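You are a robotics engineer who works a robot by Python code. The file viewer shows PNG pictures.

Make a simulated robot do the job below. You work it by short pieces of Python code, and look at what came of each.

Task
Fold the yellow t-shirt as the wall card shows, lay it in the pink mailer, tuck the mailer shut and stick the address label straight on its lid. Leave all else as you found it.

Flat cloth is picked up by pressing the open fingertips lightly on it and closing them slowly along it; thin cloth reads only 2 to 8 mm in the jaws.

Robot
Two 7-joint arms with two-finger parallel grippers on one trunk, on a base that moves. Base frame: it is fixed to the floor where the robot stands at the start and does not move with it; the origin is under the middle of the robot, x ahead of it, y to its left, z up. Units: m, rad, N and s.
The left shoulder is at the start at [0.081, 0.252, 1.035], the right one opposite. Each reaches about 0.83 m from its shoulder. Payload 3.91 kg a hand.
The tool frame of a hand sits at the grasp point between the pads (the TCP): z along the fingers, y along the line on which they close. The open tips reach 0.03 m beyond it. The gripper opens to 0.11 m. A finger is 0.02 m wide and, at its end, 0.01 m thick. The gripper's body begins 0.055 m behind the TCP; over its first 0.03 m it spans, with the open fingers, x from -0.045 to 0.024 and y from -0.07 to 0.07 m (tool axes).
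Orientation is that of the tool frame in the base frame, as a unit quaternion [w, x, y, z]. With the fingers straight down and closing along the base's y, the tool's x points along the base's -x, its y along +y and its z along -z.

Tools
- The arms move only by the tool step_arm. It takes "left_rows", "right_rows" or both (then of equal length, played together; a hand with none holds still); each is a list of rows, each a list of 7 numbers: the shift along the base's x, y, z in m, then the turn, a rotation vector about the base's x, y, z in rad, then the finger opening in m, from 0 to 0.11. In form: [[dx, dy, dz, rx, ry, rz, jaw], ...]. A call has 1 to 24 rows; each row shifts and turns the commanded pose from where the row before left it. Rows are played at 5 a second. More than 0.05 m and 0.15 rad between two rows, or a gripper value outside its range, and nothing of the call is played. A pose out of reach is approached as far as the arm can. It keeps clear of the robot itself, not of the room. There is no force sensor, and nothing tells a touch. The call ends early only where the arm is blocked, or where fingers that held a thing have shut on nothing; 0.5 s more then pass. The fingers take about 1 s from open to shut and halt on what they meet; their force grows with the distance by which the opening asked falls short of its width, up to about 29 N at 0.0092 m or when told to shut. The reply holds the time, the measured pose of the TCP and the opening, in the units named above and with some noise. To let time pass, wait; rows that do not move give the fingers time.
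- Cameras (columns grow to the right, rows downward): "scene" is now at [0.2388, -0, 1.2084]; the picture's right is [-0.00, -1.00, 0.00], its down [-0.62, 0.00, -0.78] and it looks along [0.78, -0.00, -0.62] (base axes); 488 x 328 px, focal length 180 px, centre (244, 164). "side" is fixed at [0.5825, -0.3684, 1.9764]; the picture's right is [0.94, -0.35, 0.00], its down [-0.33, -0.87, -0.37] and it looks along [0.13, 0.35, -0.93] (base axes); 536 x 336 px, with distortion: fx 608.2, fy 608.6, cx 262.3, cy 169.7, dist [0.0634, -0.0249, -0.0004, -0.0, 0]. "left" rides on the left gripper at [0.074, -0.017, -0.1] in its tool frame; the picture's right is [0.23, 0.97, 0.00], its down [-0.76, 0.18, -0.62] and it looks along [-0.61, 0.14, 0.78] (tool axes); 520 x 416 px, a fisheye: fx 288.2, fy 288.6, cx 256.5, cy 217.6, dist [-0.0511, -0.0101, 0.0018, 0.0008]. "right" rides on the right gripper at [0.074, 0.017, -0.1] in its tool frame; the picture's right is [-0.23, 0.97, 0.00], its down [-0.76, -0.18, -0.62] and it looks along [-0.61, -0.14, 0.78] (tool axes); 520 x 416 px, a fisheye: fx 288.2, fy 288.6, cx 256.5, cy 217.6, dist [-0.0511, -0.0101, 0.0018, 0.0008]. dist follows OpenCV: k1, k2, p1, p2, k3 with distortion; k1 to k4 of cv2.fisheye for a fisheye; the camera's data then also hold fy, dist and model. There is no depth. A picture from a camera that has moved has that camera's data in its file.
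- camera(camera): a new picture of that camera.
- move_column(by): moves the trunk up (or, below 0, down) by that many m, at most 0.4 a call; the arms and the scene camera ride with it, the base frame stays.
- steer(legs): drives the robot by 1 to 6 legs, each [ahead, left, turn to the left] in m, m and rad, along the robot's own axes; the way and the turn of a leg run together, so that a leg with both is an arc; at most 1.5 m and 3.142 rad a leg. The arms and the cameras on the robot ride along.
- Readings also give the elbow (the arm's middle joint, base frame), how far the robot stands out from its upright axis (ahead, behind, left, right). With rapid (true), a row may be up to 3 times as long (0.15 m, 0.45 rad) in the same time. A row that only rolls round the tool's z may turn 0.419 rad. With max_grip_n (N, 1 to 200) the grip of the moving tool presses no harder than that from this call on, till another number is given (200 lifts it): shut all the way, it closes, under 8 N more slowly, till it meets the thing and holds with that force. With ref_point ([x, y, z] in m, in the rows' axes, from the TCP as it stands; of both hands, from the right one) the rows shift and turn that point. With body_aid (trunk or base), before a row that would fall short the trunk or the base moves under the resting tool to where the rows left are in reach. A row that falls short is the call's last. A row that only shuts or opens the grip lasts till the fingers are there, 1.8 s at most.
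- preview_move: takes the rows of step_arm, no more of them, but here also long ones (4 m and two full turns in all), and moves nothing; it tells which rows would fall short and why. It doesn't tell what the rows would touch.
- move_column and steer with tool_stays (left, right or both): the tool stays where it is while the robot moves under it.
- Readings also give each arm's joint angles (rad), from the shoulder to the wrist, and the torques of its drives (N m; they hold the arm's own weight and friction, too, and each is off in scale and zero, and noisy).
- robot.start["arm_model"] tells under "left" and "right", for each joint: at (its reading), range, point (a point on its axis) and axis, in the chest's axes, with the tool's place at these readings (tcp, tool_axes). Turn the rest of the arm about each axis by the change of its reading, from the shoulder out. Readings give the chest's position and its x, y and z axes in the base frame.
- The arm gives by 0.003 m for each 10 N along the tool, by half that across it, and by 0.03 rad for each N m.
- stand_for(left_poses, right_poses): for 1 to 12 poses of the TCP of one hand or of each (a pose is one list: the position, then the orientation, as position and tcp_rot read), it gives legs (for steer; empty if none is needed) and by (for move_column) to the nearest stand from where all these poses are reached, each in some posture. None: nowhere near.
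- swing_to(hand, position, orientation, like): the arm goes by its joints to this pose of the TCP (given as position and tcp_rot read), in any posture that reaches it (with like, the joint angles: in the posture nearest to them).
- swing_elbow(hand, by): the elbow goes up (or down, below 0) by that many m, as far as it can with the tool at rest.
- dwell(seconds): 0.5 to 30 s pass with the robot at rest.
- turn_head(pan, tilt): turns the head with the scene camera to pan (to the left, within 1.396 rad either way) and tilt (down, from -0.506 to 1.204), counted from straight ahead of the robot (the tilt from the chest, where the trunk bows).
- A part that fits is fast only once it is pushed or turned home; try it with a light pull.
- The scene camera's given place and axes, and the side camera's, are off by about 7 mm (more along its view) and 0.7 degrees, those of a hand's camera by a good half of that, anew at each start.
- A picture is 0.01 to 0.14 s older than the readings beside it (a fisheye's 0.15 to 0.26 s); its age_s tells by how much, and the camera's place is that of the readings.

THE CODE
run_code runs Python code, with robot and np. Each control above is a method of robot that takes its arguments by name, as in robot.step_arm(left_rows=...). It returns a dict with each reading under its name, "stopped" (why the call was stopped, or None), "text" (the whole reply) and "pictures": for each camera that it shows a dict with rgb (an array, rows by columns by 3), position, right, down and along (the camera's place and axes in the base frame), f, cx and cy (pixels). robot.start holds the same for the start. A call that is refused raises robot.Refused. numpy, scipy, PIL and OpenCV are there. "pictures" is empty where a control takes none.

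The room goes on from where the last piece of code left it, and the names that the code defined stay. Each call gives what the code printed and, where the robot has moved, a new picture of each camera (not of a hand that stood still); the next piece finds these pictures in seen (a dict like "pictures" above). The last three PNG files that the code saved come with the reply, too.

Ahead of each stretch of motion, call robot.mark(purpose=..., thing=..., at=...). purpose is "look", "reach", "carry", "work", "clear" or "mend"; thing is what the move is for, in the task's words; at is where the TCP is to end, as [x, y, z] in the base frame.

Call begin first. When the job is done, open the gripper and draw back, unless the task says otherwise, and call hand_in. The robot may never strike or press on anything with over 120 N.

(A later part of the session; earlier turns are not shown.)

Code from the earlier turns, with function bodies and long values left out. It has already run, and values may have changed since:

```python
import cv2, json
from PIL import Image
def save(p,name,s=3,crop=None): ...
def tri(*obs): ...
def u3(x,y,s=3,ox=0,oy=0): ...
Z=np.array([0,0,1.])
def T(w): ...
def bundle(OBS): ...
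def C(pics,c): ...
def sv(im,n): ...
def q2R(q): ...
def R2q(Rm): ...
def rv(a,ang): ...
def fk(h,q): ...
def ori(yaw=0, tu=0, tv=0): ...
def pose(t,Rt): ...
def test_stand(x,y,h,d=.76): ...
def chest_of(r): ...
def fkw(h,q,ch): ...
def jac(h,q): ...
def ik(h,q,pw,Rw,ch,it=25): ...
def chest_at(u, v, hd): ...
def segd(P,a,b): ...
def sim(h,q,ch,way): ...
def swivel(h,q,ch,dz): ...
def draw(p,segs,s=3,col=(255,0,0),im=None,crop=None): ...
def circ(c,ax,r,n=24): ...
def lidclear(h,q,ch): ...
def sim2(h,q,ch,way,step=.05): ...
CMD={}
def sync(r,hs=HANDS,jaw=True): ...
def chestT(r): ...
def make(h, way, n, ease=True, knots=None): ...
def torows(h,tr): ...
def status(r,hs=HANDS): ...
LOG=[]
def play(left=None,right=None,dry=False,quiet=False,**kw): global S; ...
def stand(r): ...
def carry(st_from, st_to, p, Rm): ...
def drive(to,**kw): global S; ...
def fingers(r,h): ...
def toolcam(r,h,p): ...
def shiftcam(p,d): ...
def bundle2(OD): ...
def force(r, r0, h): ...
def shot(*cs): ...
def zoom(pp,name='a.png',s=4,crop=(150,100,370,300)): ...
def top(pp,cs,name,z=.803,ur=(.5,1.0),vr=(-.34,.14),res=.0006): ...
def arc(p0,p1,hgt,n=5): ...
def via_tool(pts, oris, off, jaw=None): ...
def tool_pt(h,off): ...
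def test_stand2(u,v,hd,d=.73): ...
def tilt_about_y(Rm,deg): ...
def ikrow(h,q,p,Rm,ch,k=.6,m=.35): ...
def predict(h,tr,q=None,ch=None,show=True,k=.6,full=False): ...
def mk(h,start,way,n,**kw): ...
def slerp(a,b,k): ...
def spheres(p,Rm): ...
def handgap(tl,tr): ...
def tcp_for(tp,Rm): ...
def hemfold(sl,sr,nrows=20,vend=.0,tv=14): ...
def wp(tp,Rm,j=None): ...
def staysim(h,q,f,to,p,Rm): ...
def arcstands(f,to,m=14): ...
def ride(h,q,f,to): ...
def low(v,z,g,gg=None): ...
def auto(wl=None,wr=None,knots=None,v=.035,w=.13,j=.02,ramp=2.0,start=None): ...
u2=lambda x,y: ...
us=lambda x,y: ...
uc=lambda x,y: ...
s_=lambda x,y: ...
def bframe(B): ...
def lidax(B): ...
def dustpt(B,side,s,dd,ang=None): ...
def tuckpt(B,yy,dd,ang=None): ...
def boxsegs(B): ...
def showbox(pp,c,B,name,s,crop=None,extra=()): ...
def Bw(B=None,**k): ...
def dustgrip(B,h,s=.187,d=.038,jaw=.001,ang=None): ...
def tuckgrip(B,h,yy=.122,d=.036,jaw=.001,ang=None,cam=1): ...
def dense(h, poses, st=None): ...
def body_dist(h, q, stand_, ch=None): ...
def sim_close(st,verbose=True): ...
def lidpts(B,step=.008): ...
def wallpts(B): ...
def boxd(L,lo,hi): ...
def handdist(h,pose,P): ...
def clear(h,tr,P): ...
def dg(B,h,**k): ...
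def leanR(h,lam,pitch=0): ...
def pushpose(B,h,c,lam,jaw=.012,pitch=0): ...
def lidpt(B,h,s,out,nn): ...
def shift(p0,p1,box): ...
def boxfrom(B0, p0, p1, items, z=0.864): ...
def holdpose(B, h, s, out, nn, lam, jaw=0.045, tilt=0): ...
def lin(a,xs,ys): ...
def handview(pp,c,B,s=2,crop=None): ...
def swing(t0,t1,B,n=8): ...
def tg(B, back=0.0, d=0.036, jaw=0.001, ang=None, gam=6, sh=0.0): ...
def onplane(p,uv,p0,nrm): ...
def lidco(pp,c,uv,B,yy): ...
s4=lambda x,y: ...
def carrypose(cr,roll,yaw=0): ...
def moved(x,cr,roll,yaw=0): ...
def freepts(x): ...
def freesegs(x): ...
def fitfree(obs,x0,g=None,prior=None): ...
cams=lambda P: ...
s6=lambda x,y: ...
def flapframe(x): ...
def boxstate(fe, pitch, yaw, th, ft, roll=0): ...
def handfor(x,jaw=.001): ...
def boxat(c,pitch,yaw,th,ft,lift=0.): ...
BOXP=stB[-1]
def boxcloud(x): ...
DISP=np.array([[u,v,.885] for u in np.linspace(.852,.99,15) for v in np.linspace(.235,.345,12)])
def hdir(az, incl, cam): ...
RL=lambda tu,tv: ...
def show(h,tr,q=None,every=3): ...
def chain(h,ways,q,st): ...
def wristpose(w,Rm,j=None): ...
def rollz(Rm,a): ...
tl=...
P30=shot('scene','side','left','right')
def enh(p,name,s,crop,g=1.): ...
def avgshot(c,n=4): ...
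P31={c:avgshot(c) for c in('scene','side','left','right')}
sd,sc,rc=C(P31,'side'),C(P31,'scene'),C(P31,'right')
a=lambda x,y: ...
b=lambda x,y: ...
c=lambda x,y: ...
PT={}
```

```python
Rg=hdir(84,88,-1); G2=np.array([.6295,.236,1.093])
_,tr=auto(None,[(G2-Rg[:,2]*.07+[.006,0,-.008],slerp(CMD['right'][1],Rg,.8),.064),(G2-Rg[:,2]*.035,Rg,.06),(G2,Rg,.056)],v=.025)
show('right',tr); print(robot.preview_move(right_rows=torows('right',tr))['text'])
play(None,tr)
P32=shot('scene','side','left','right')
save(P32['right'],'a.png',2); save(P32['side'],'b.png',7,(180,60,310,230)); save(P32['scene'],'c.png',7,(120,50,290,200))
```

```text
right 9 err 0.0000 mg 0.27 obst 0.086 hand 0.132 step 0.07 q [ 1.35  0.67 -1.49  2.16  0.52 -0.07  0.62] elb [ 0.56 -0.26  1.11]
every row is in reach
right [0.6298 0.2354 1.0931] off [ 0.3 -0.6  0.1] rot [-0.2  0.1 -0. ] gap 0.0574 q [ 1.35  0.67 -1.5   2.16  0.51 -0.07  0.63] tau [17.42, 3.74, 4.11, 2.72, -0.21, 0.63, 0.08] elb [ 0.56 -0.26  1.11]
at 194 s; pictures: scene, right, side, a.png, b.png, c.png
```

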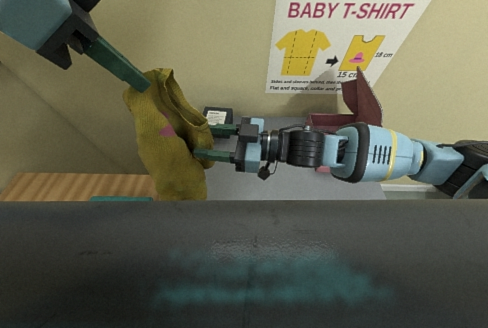

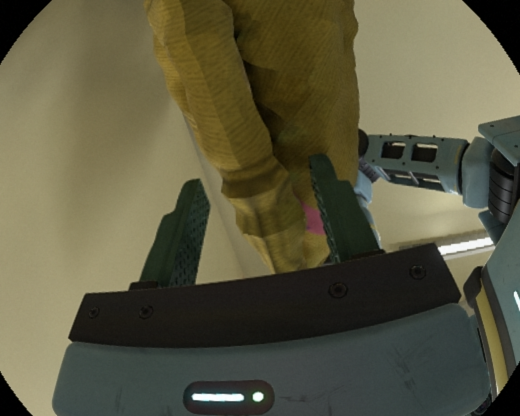

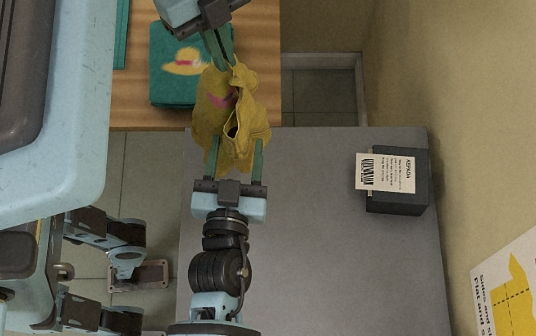

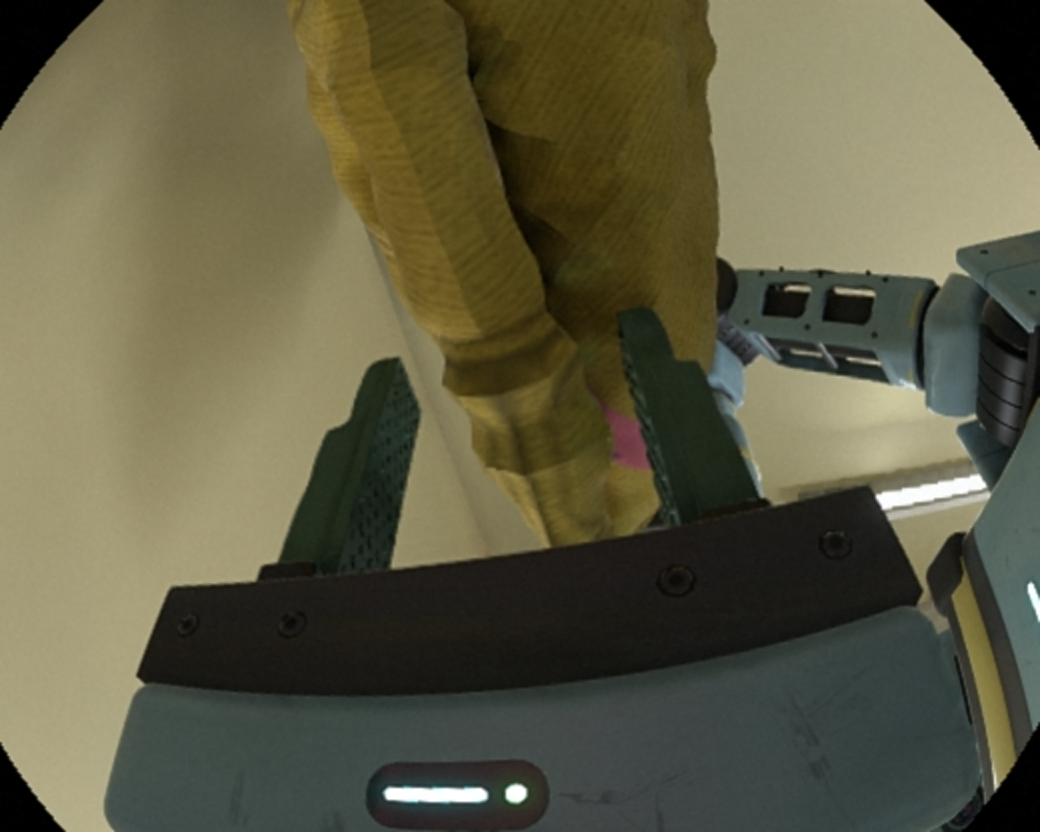

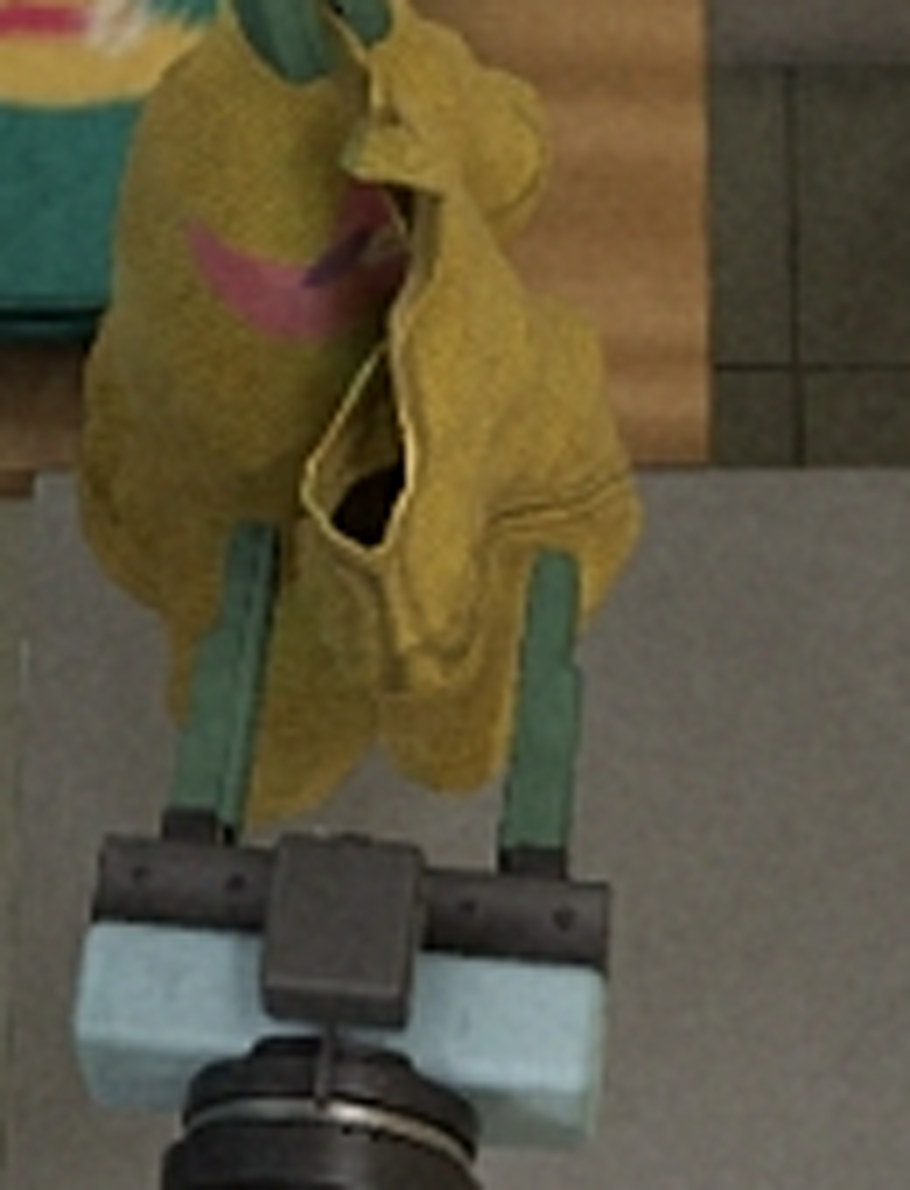

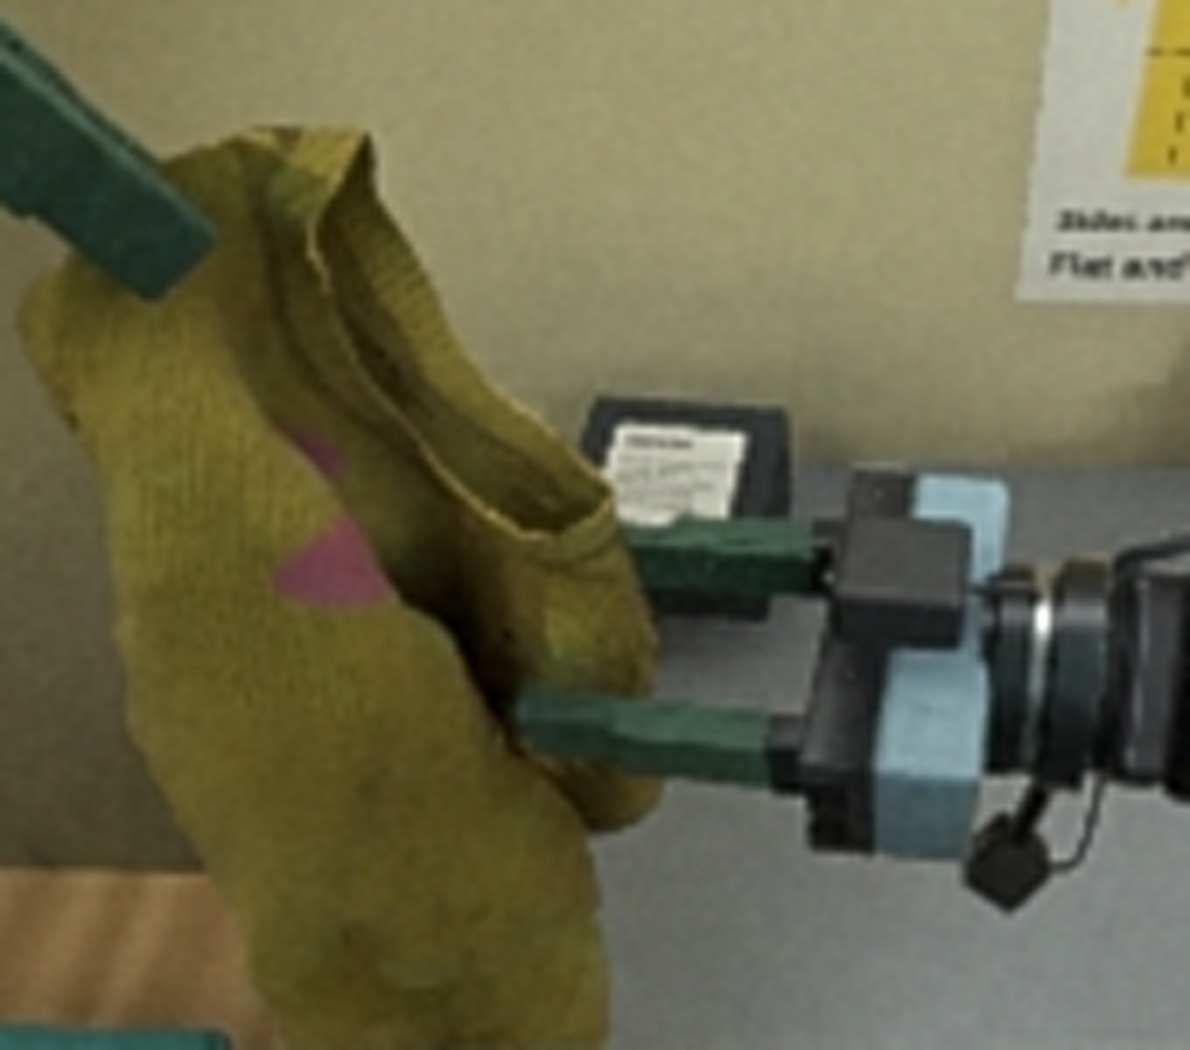

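```python
cr=CMD['right']
play(None,[[cr[0],cr[1],j] for j in(.04,.025,.012,0,0)])
ANG=12.; wv=np.array([np.cos(np.radians(ANG)),np.sin(np.radians(ANG)),0]); lv=np.array([wv[1],-wv[0],0])
GL=np.array([0,0,.025]); GR=np.array([0,0,.018])
def sori(yaw,tw,tl_):
    # hand yawed with the shirt; fingers lean toward +width by tw and toward the hem by tl_
    return rv(Z,np.radians(ANG))@ori(yaw,tw,tl_)
def both(c,z,half,RL_,RR_):
    c=np.r_[c,z]; return (c-wv*half-RL_@GL,RL_,0.),(c+wv*half-RR_@GR,RR_,0.)
gl=tool_pt('left',GL); gr=tool_pt('right',GR); eL,eR=both((.678,.29),1.185,.098,sori(0,8,8),sori(180,0,22))
gl1=eL[0]+eL[1]@GL; d0=gr-gl; az0=np.arctan2(d0[1],d0[0]); el0=np.arcsin(d0[2]/np.linalg.norm(d0)); wl=[];wr=[]
for a in np.linspace(0,1,9)[1:]:
    g=gl*(1-a)+gl1*a; az=az0*(1-a)+np.radians(ANG)*a; el=el0*(1-a)**1.3; r=np.linalg.norm(d0)*(1-a)+.196*a
    g2=g+r*np.array([np.cos(az)*np.cos(el),np.sin(az)*np.cos(el),np.sin(el)])
    Rl=slerp(CMD['left'][1],eL[1],a); Rr=slerp(CMD['right'][1],eR[1],a)
    wl.append((g-Rl@GL,Rl,0.)); wr.append((g2-Rr@GR,Rr,0.))
tl,tr=auto(wl,wr,knots=np.linspace(0,1,9)[1:],w=.11)
ql,sl=show('left',tl); qr,sr=show('right',tr); print(handgap(tl,tr)); print(np.round([q[4:] for q in predict('right',tr,k=1,show=False)],2).tolist())
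print(robot.preview_move(left_rows=torows('left',tl[:24]),right_rows=torows('right',tr[:24]))['text'])
ls=[both((.668,.34),1.165,.098,sori(0,8,8),sori(180,0,25)),both((.70,.19),1.02,.098,sori(0,8,15),sori(180,3,20)),both((.73,.04),.815,.098,sori(0,8,12),sori(180,3,12))]
chain('left',[[x[0] for x in ls]],ql,sl); chain('right',[[x[1] for x in ls]],qr,sr)
```

```text
right [0.6298 0.2353 1.093 ] off [ 0.3 -0.7  0. ] rot [-0.2  0.1 -0.1] gap 0.0025 q [ 1.35  0.67 -1.5   2.16  0.51 -0.07  0.63] tau [18.4, 3.16, 4.06, 2.72, -0.13, 0.73, 0.1] elb [ 0.56 -0.26  1.11]
left 21 err 0.0000 mg 0.27 obst 0.424 hand 0.405 step 0.08 q [ 2.39  0.44 -1.59  2.12 -1.11  1.67 -1.33] elb [0.55 0.54 1.4 ]
right 21 err 0.0001 mg 0.23 obst 0.093 hand 0.143 step 0.17 q [ 2.41 -0.17 -2.2   0.94 -0.35  1.2   0.6 ] elb [0.58 0.01 1.4 ]
[0.154 0.155 0.157 0.158 0.159 0.16  0.16  0.161 0.161 0.161 0.161 0.161 0.16  0.152 0.145 0.137 0.13  0.124 0.118 0.114 0.111]
[[0.53, -0.02, 0.63], [0.54, 0.08, 0.63], [0.52, 0.2, 0.66], [0.47, 0.3, 0.69], [0.42, 0.4, 0.73], [0.36, 0.49, 0.75], [0.3, 0.57, 0.77], [0.25, 0.65, 0.78], [0.2, 0.72, 0.79], [0.14, 0.79, 0.79], [0.09, 0.85, 0.79], [0.04, 0.91, 0.78], [-0.01, 0.97, 0.77], [-0.06, 1.02, 0.75], [-0.1, 1.06, 0.73], [-0.14, 1.1, 0.7], [-0.19, 1.14, 0.68], [-0.23, 1.17, 0.65], [-0.28, 1.19, 0.62], [-0.32, 1.2, 0.61], [-0.35, 1.2, 0.6]]
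every row is in reach
left 17 err 0.0230 mg 0.00 obst 0.067 hand 0.057 step 0.17 q [ 1.39 -0.4  -1.79  0.99 -2.01  1.56 -1.47] elb [0.56 0.27 1.1 ]
right 17 err 0.0001 mg 0.15 obst 0.042 hand 0.058 step 0.11 q [ 1.78  0.29 -2.25  1.16 -1.09  0.77  0.48] elb [ 0.63 -0.15  1.2 ]
at 201 s; pictures: scene, right, side
```

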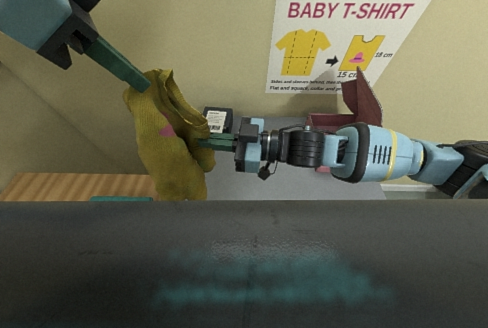

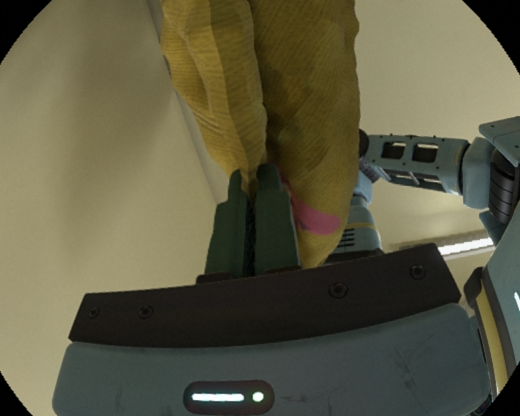

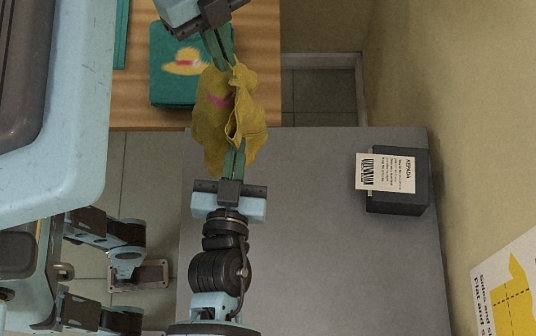

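```python
play(tl,tr)
S=robot.dwell(seconds=.8)
P33=shot('scene','side','left','right')
save(P33['scene'],'a.png',5,(60,20,320,210)); save(P33['side'],'b.png',4,(120,20,420,300))
save(np.hstack([P33['left']['rgb'],P33['right']['rgb']]),'c.png',1.5)
```

```text
left [0.5827 0.2641 1.2089] off [ 3.2 -1.4 -0.6] rot [ 0.2 -0.8 -0. ] gap 0.0036 q [ 2.29  0.43 -1.49  2.11 -1.17  1.76 -1.28] tau [12.39, -1.72, 7.51, -3.12, 2.16, -0.87, 0.0] elb [0.56 0.54 1.38]
right [0.7731 0.3026 1.2007] off [-2.1 -1.1 -1. ] rot [-0.2  0.6  0.5] gap 0.0025 q [ 2.39 -0.16 -2.16  0.95 -0.4   1.22  0.62] tau [25.77, 8.26, 0.6, -7.48, -0.99, -2.23, 0.06] elb [0.59 0.   1.39]
at 206 s; pictures: scene, right, left, side, a.png, b.png, c.png
```

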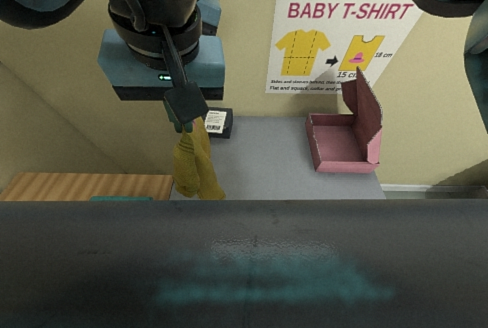

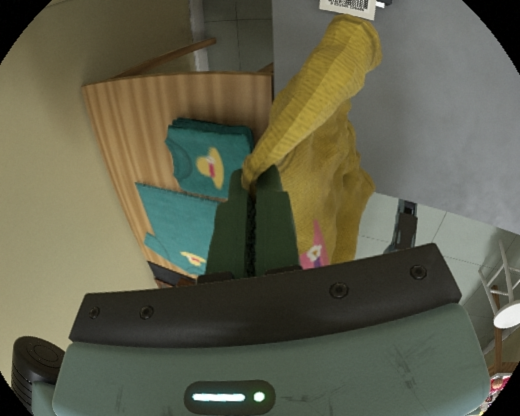

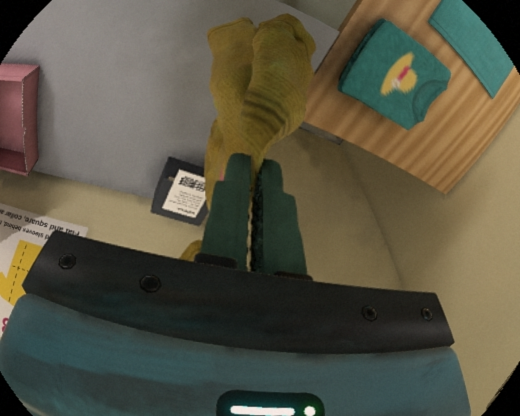

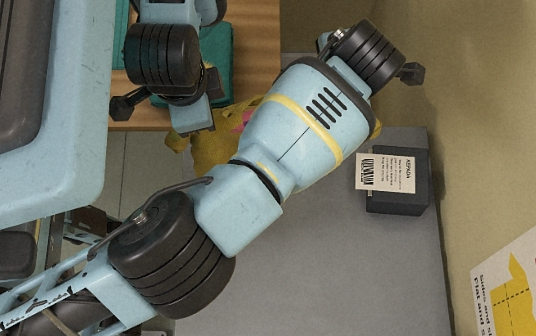

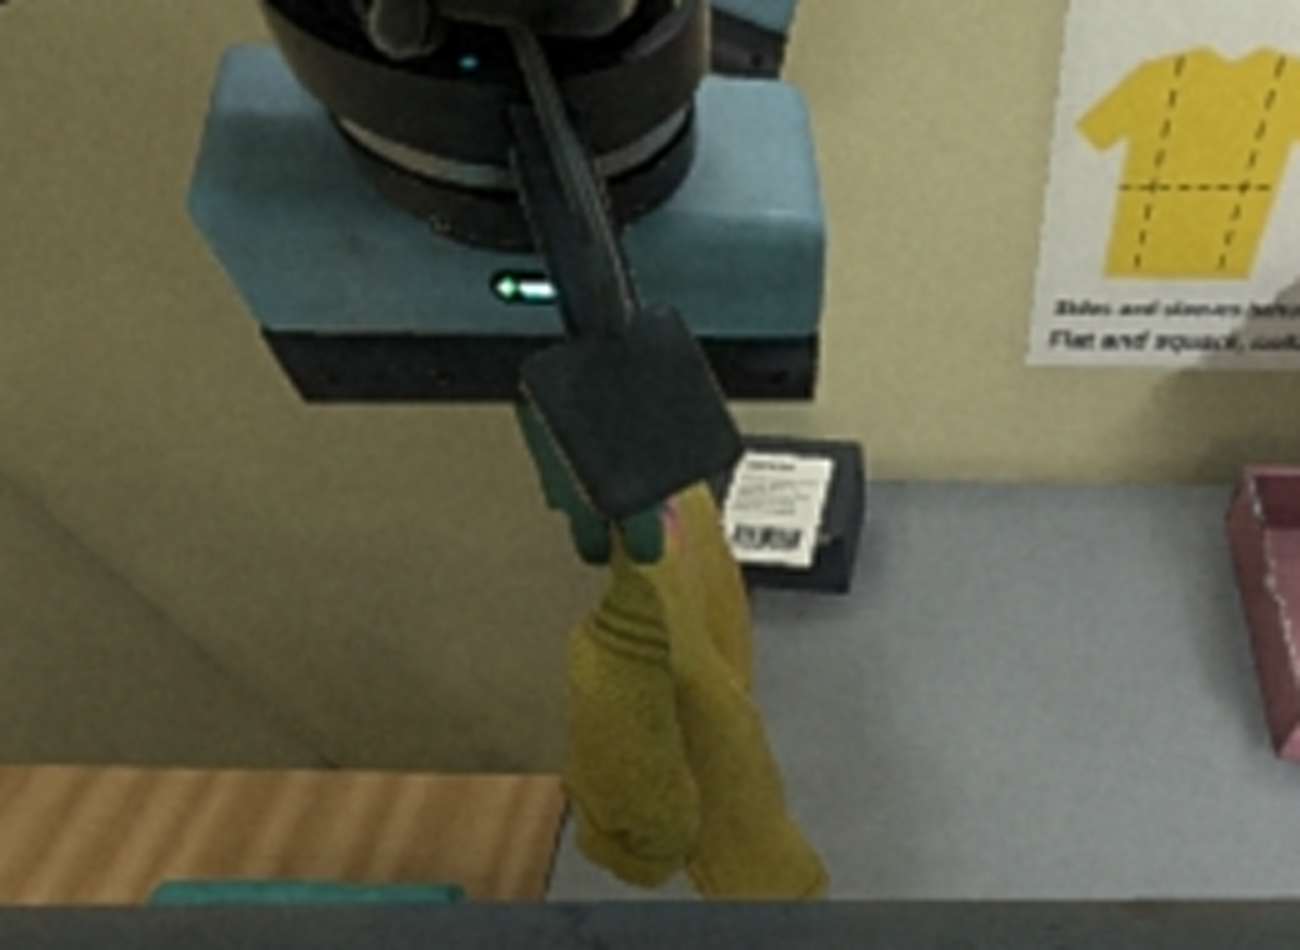

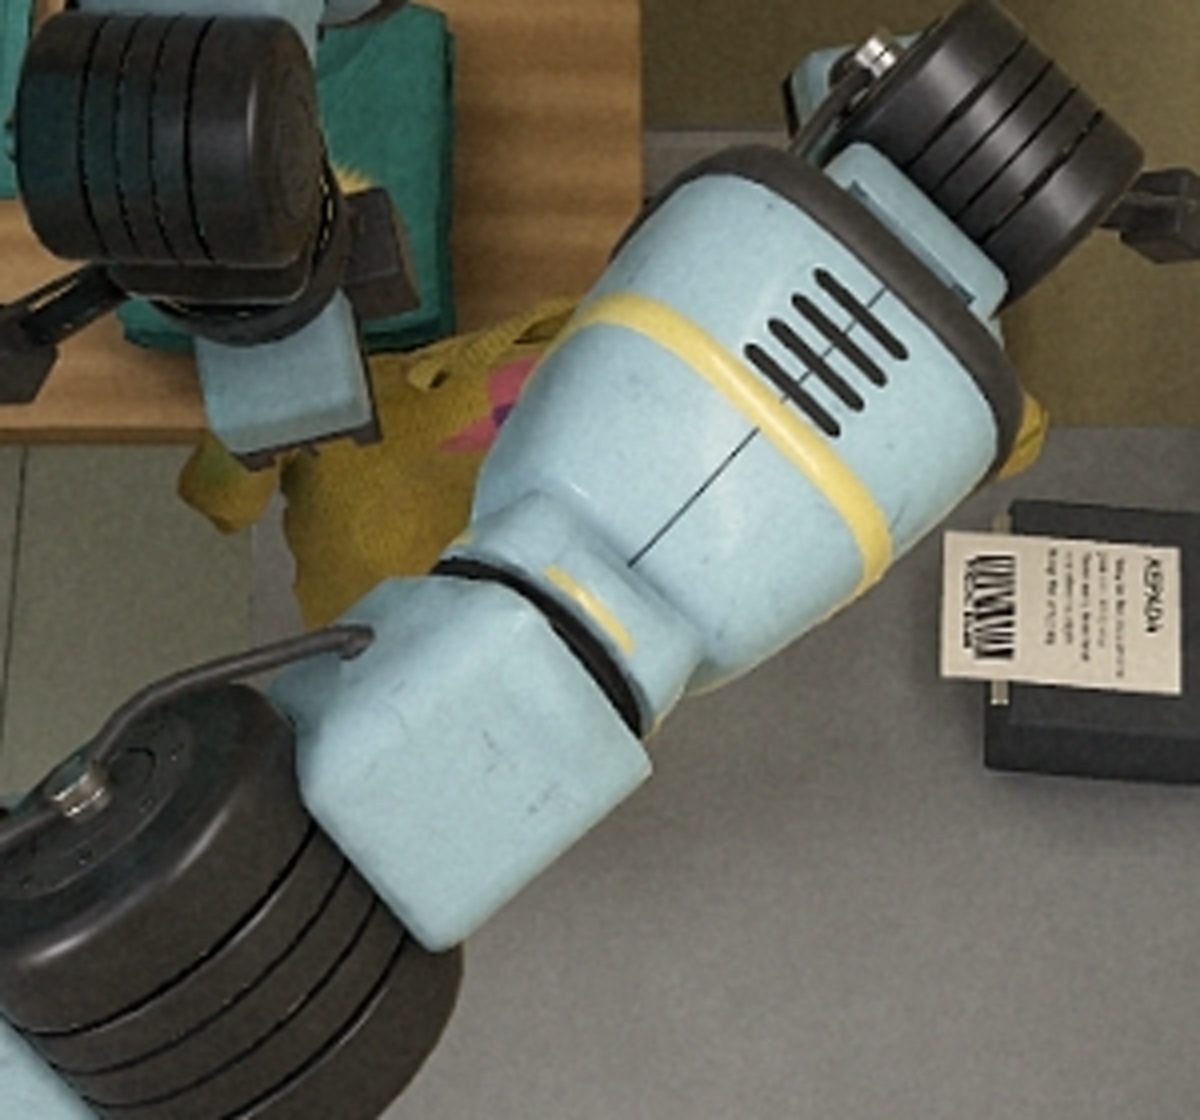

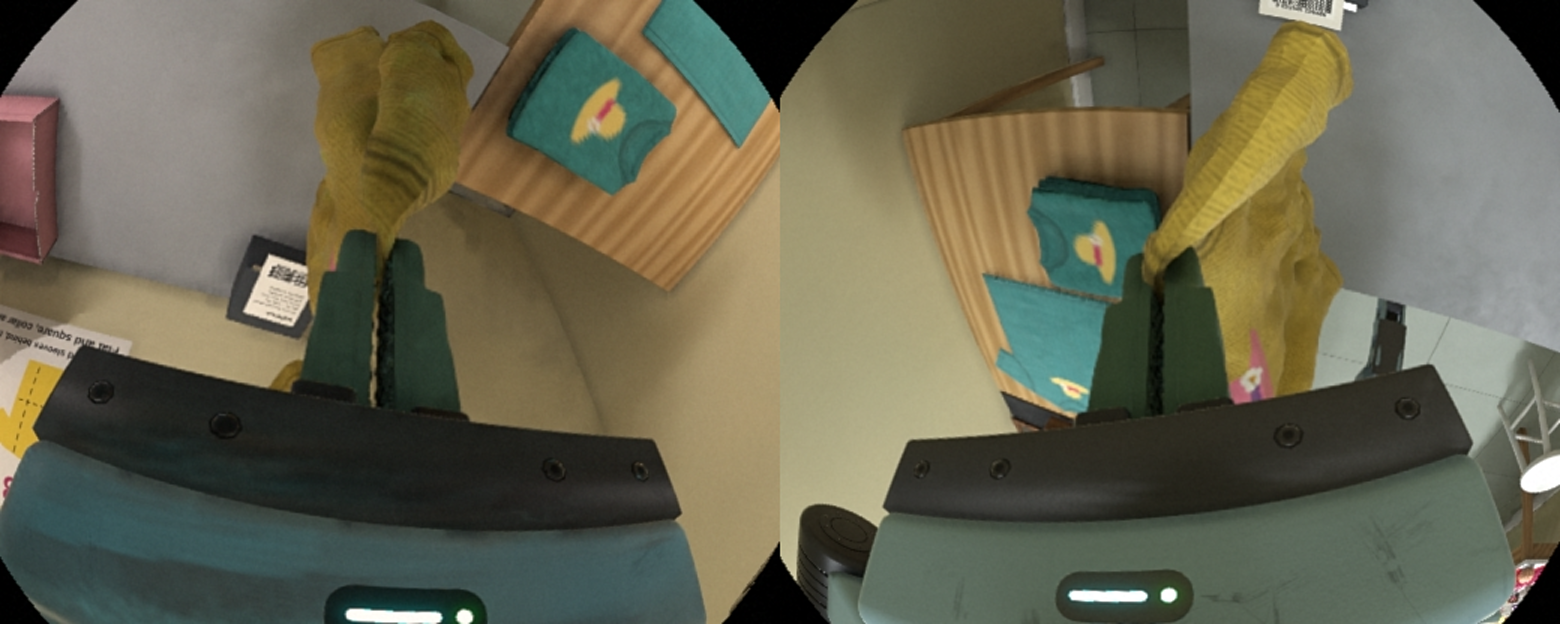

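```python
print('force L',force(LOG[-1],LOG[-2],'left'))
HALF=.087; c0=np.array([.655,.365]); lv2=lv[:2]
def laypt(x,z,ll,lr,twl=8,twr=0): return both(c0+lv2*x,z,HALF,sori(0,twl,ll),sori(180,twr,lr))
pts=[laypt(0,1.16,8,30),laypt(.035,1.115,10,30),laypt(.125,1.055,10,26),laypt(.215,.985,4,22),laypt(.285,.905,-5,17),laypt(.325,.845,-10,14),laypt(.348,.816,-13,12)]
print([p[0][0].round(3).tolist() for p in pts]); print([p[1][0].round(3).tolist() for p in pts])
t1l,t1r=auto([both((.676,.295),1.185,HALF+.003,sori(0,8,8),sori(180,0,22))[0],pts[0][0]],[both((.676,.295),1.185,HALF+.003,sori(0,8,8),sori(180,0,22))[1],pts[0][1]],knots=[.25,1],v=.016)
ql,sl=show('left',t1l); qr,sr=show('right',t1r)
t2l,t2r=auto([p[0] for p in pts[1:]],[p[1] for p in pts[1:]],knots=np.cumsum([.057,.108,.114,.106,.072,.037])/.494,v=.03,start={'left':sl,'right':sr})
show('left',t2l,ql); show('right',t2r,qr); print(handgap(t1l+t2l,t1r+t2r).min())
print(robot.preview_move(left_rows=torows('left',(t1l+t2l)[:24]),right_rows=torows('right',(t1r+t2r)[:24]))['text'],len(t1l),len(t2l))
```

```text
force L [ 9.  -2.2 -2.6]
[[0.567, 0.343, 1.185], [0.575, 0.308, 1.139], [0.593, 0.22, 1.079], [0.612, 0.134, 1.01], [0.625, 0.07, 0.93], [0.633, 0.032, 0.869], [0.638, 0.011, 0.84]]
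[[0.742, 0.374, 1.176], [0.749, 0.34, 1.131], [0.768, 0.253, 1.071], [0.786, 0.166, 1.002], [0.8, 0.099, 0.922], [0.809, 0.061, 0.862], [0.813, 0.039, 0.834]]
left 8 err 0.0001 mg 0.20 obst 0.425 hand 0.394 step 0.04 q [ 2.38  0.7  -1.63  2.31 -1.16  1.67 -1.39] elb [0.51 0.62 1.37]
right 8 err 0.0001 mg 0.18 obst 0.311 hand 0.297 step 0.04 q [ 2.3  -0.22 -2.03  0.97 -0.47  1.05  0.72] elb [0.59 0.03 1.37]
left 19 err 0.0001 mg 0.19 obst 0.098 hand 0.086 step 0.08 q [ 1.57 -0.21 -1.97  1.39 -2.    1.04 -1.16] elb [0.6  0.33 1.14]
right 19 err 0.0001 mg 0.20 obst 0.031 hand 0.042 step 0.07 q [ 1.78  0.34 -2.25  1.19 -1.08  0.81  0.45] elb [ 0.63 -0.16  1.2 ]
0.085
every row is in reach 8 19
at 206 s; pictures: scene, side
```

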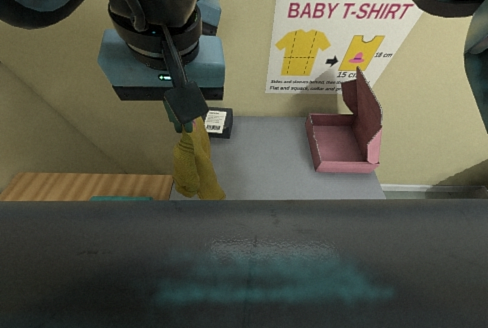

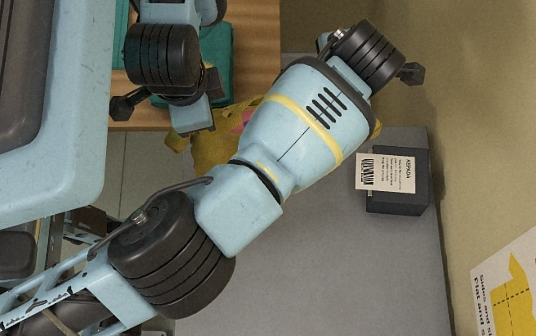

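```python
BOXP[6]=59; LID=np.vstack([boxcloud(BOXP),DISP])
pts=[laypt(0,1.16,8,30),laypt(.035,1.115,10,30),laypt(.125,1.055,10,25),laypt(.215,.985,4,18),laypt(.285,.905,-5,11),laypt(.325,.847,-10,7),laypt(.348,.82,-13,5)]
t2l,t2r=auto([p[0] for p in pts[1:]],[p[1] for p in pts[1:]],knots=np.cumsum([.057,.108,.114,.106,.072,.037])/.494,v=.028,start={'left':t1l[-1],'right':t1r[-1]})
show('right',t2r,qr)
k=next(i for i,x in enumerate(t2l) if x[0][2]<1.02); print(k,len(t2l))
play(t1l+t2l[:k+1],t1r+t2r[:k+1])
P34=shot('scene','side','left','right')
save(P34['scene'],'a.png',5,(100,50,360,210)); save(P34['side'],'b.png',4,(120,60,420,336))
save(np.hstack([P34['left']['rgb'],P34['right']['rgb']]),'c.png',1.5)
```

```text
right 20 err 0.0000 mg 0.20 obst 0.042 hand 0.054 step 0.07 q [ 1.8   0.3  -2.25  1.21 -1.22  0.87  0.61] elb [ 0.63 -0.15  1.21]
10 20
left [0.6115 0.1379 1.015 ] off [ 1.2 -2.  -0.3] rot [ 0.4 -0.1 -0.3] gap 0.0036 q [ 1.92  0.05 -1.75  1.88 -1.62  1.51 -1.16] tau [14.25, -0.57, 8.29, -1.38, 0.55, -0.48, -0.08] elb [0.62 0.42 1.26]
right [0.7846 0.1716 1.0069] off [-0.1 -1.5 -0.8] rot [0.1 0.2 0.1] gap 0.0025 q [ 1.78  0.31 -1.66  1.38 -1.36  1.22  0.84] tau [28.11, 2.6, 4.4, -1.03, -0.42, -0.72, 0.1] elb [ 0.63 -0.15  1.22]
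at 213 s; pictures: scene, right, left, side, a.png, b.png, c.png
```

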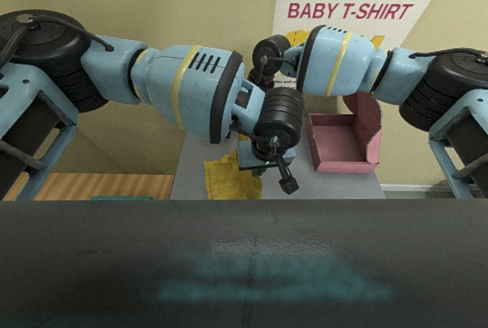

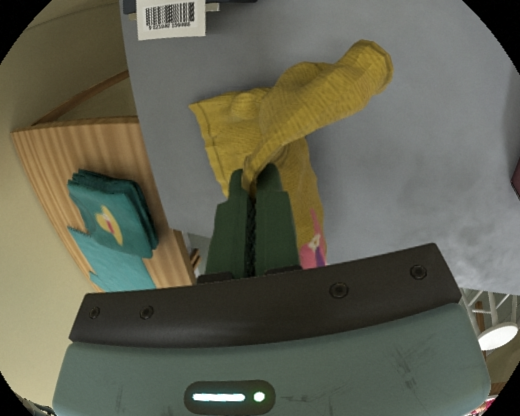

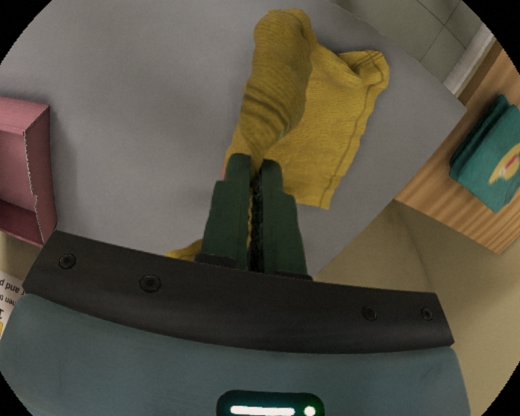

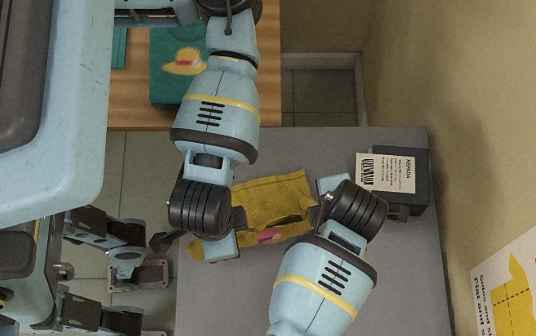

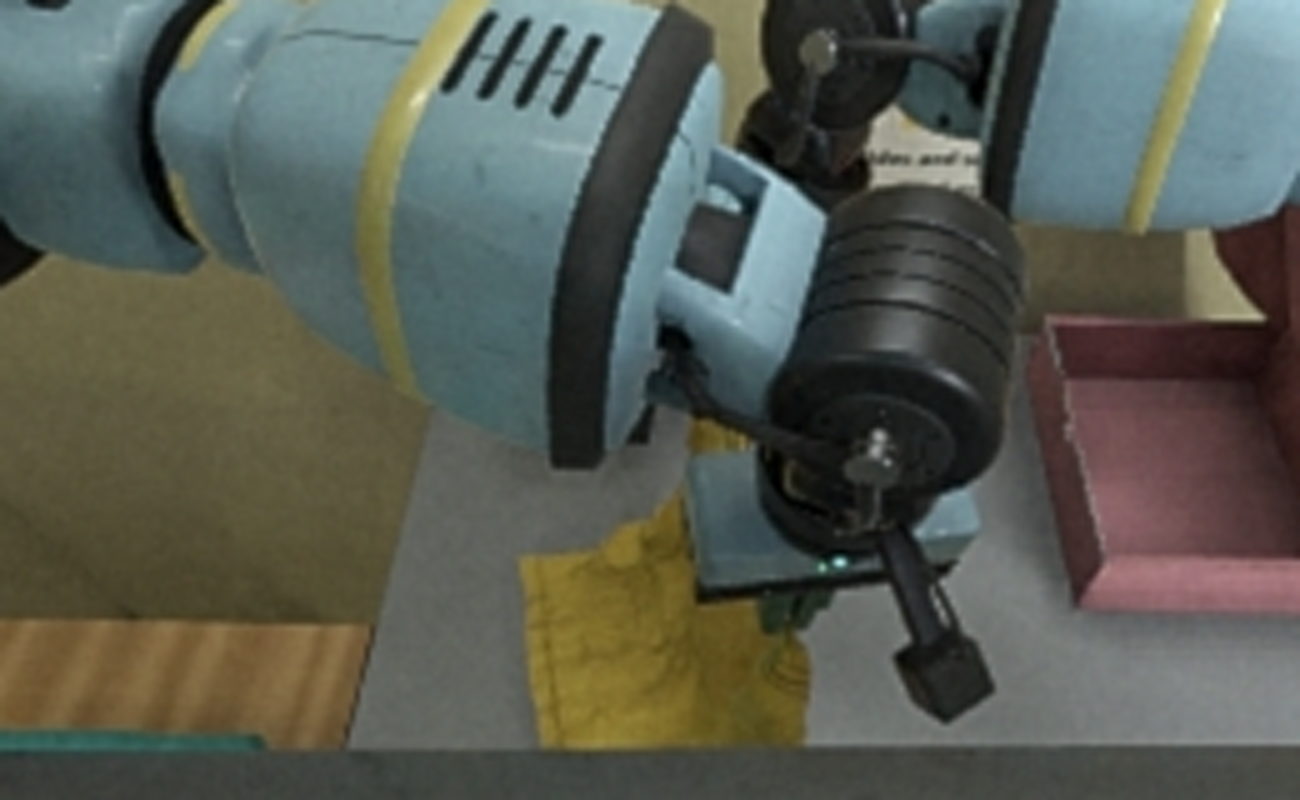

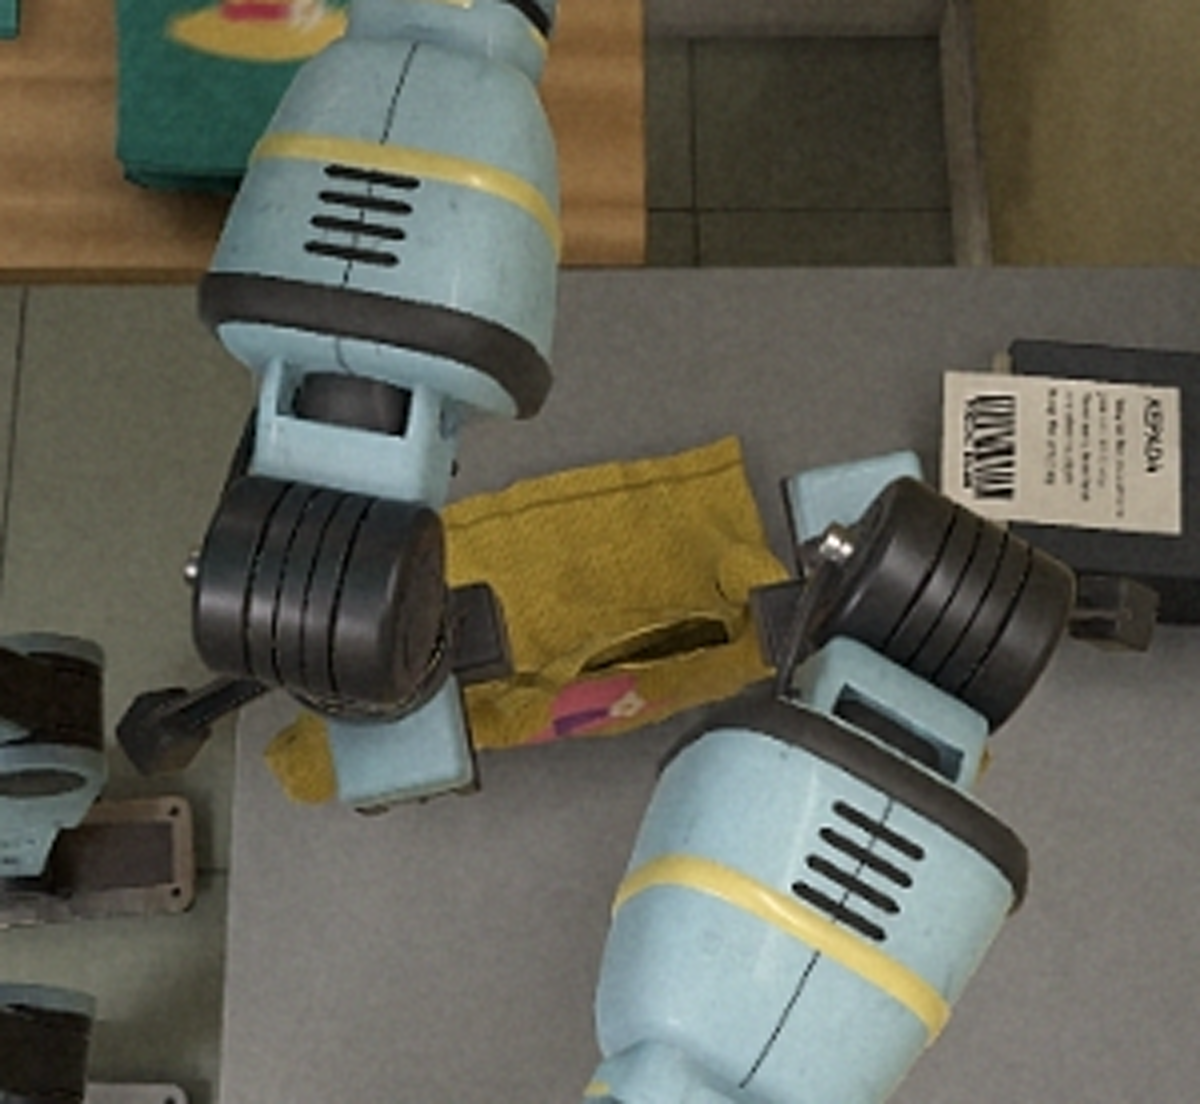

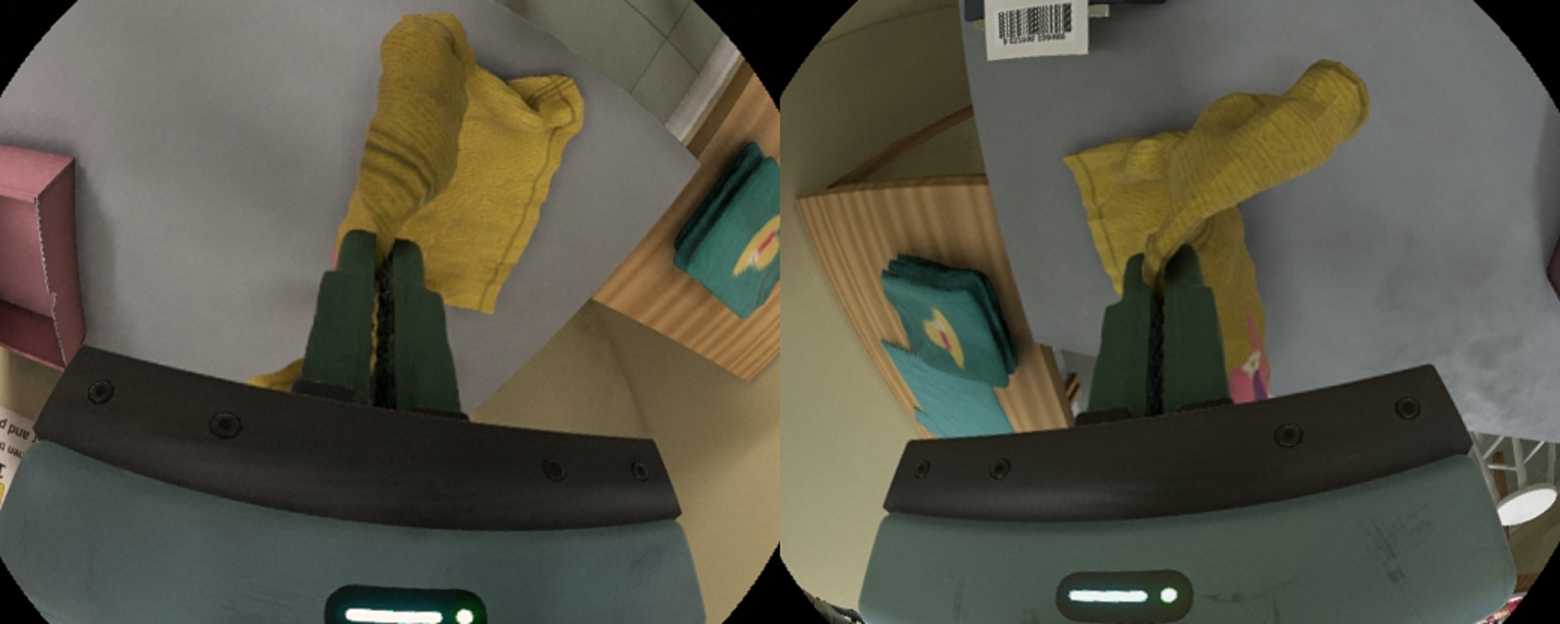

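```python
pts=[laypt(.275,.928,-3,11,8,2),laypt(.335,.86,-11,4,8,4),laypt(.365,.828,-15,0,8,5),laypt(.382,.818,-16,-2,8,5)]
tl,tr=auto([p[0] for p in pts],[p[1] for p in pts],knots=np.cumsum([.09,.09,.044,.02])/.244,v=.025)
show('left',tl); show('right',tr); print(handgap(tl,tr).min(),tl[-1][0].round(3),tr[-1][0].round(3))
pv=robot.preview_move(left_rows=torows('left',tl),right_rows=torows('right',tr))['text']; print(pv)
if 'every row' in pv:
    play(tl,tr)
    P35=shot('scene','side','left','right')
    save(P35['scene'],'a.png',5,(140,50,400,210)); save(P35['side'],'b.png',4,(120,100,420,336))
    save(np.hstack([P35['left']['rgb'],P35['right']['rgb']]),'c.png',1.5)
```

```text
left 12 err 0.0001 mg 0.15 obst 0.083 hand 0.071 step 0.07 q [ 1.46 -0.25 -1.86  1.28 -2.09  1.07 -1.24] elb [0.58 0.32 1.11]
right 12 err 0.0001 mg 0.63 obst 0.017 hand 0.033 step 0.04 q [ 1.63  0.44 -1.93  1.31 -1.72  1.06  0.78] elb [ 0.62 -0.19  1.16]
0.073 [ 0.645 -0.021  0.842] [0.818 0.01  0.836]
every row is in reach
left [ 0.6466 -0.0209  0.8415] off [ 2.1 -0.1 -0.3] rot [ 0.3 -0.3 -0.2] gap 0.0036 q [ 1.52 -0.28 -1.93  1.26 -2.01  1.   -1.22] tau [12.31, -6.92, 7.34, 0.84, 0.66, -0.9, -0.12] elb [0.59 0.31 1.13]
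right [0.8171 0.0089 0.8358] off [-0.7 -0.8 -0.1] rot [0.3 0.1 0. ] gap 0.0025 q [ 1.63  0.45 -1.93  1.31 -1.72  1.06  0.77] tau [26.52, 3.18, 3.71, -0.99, -0.77, -0.62, 0.14] elb [ 0.61 -0.19  1.16]
at 216 s; pictures: scene, right, left, side, a.png, b.png, c.png
```

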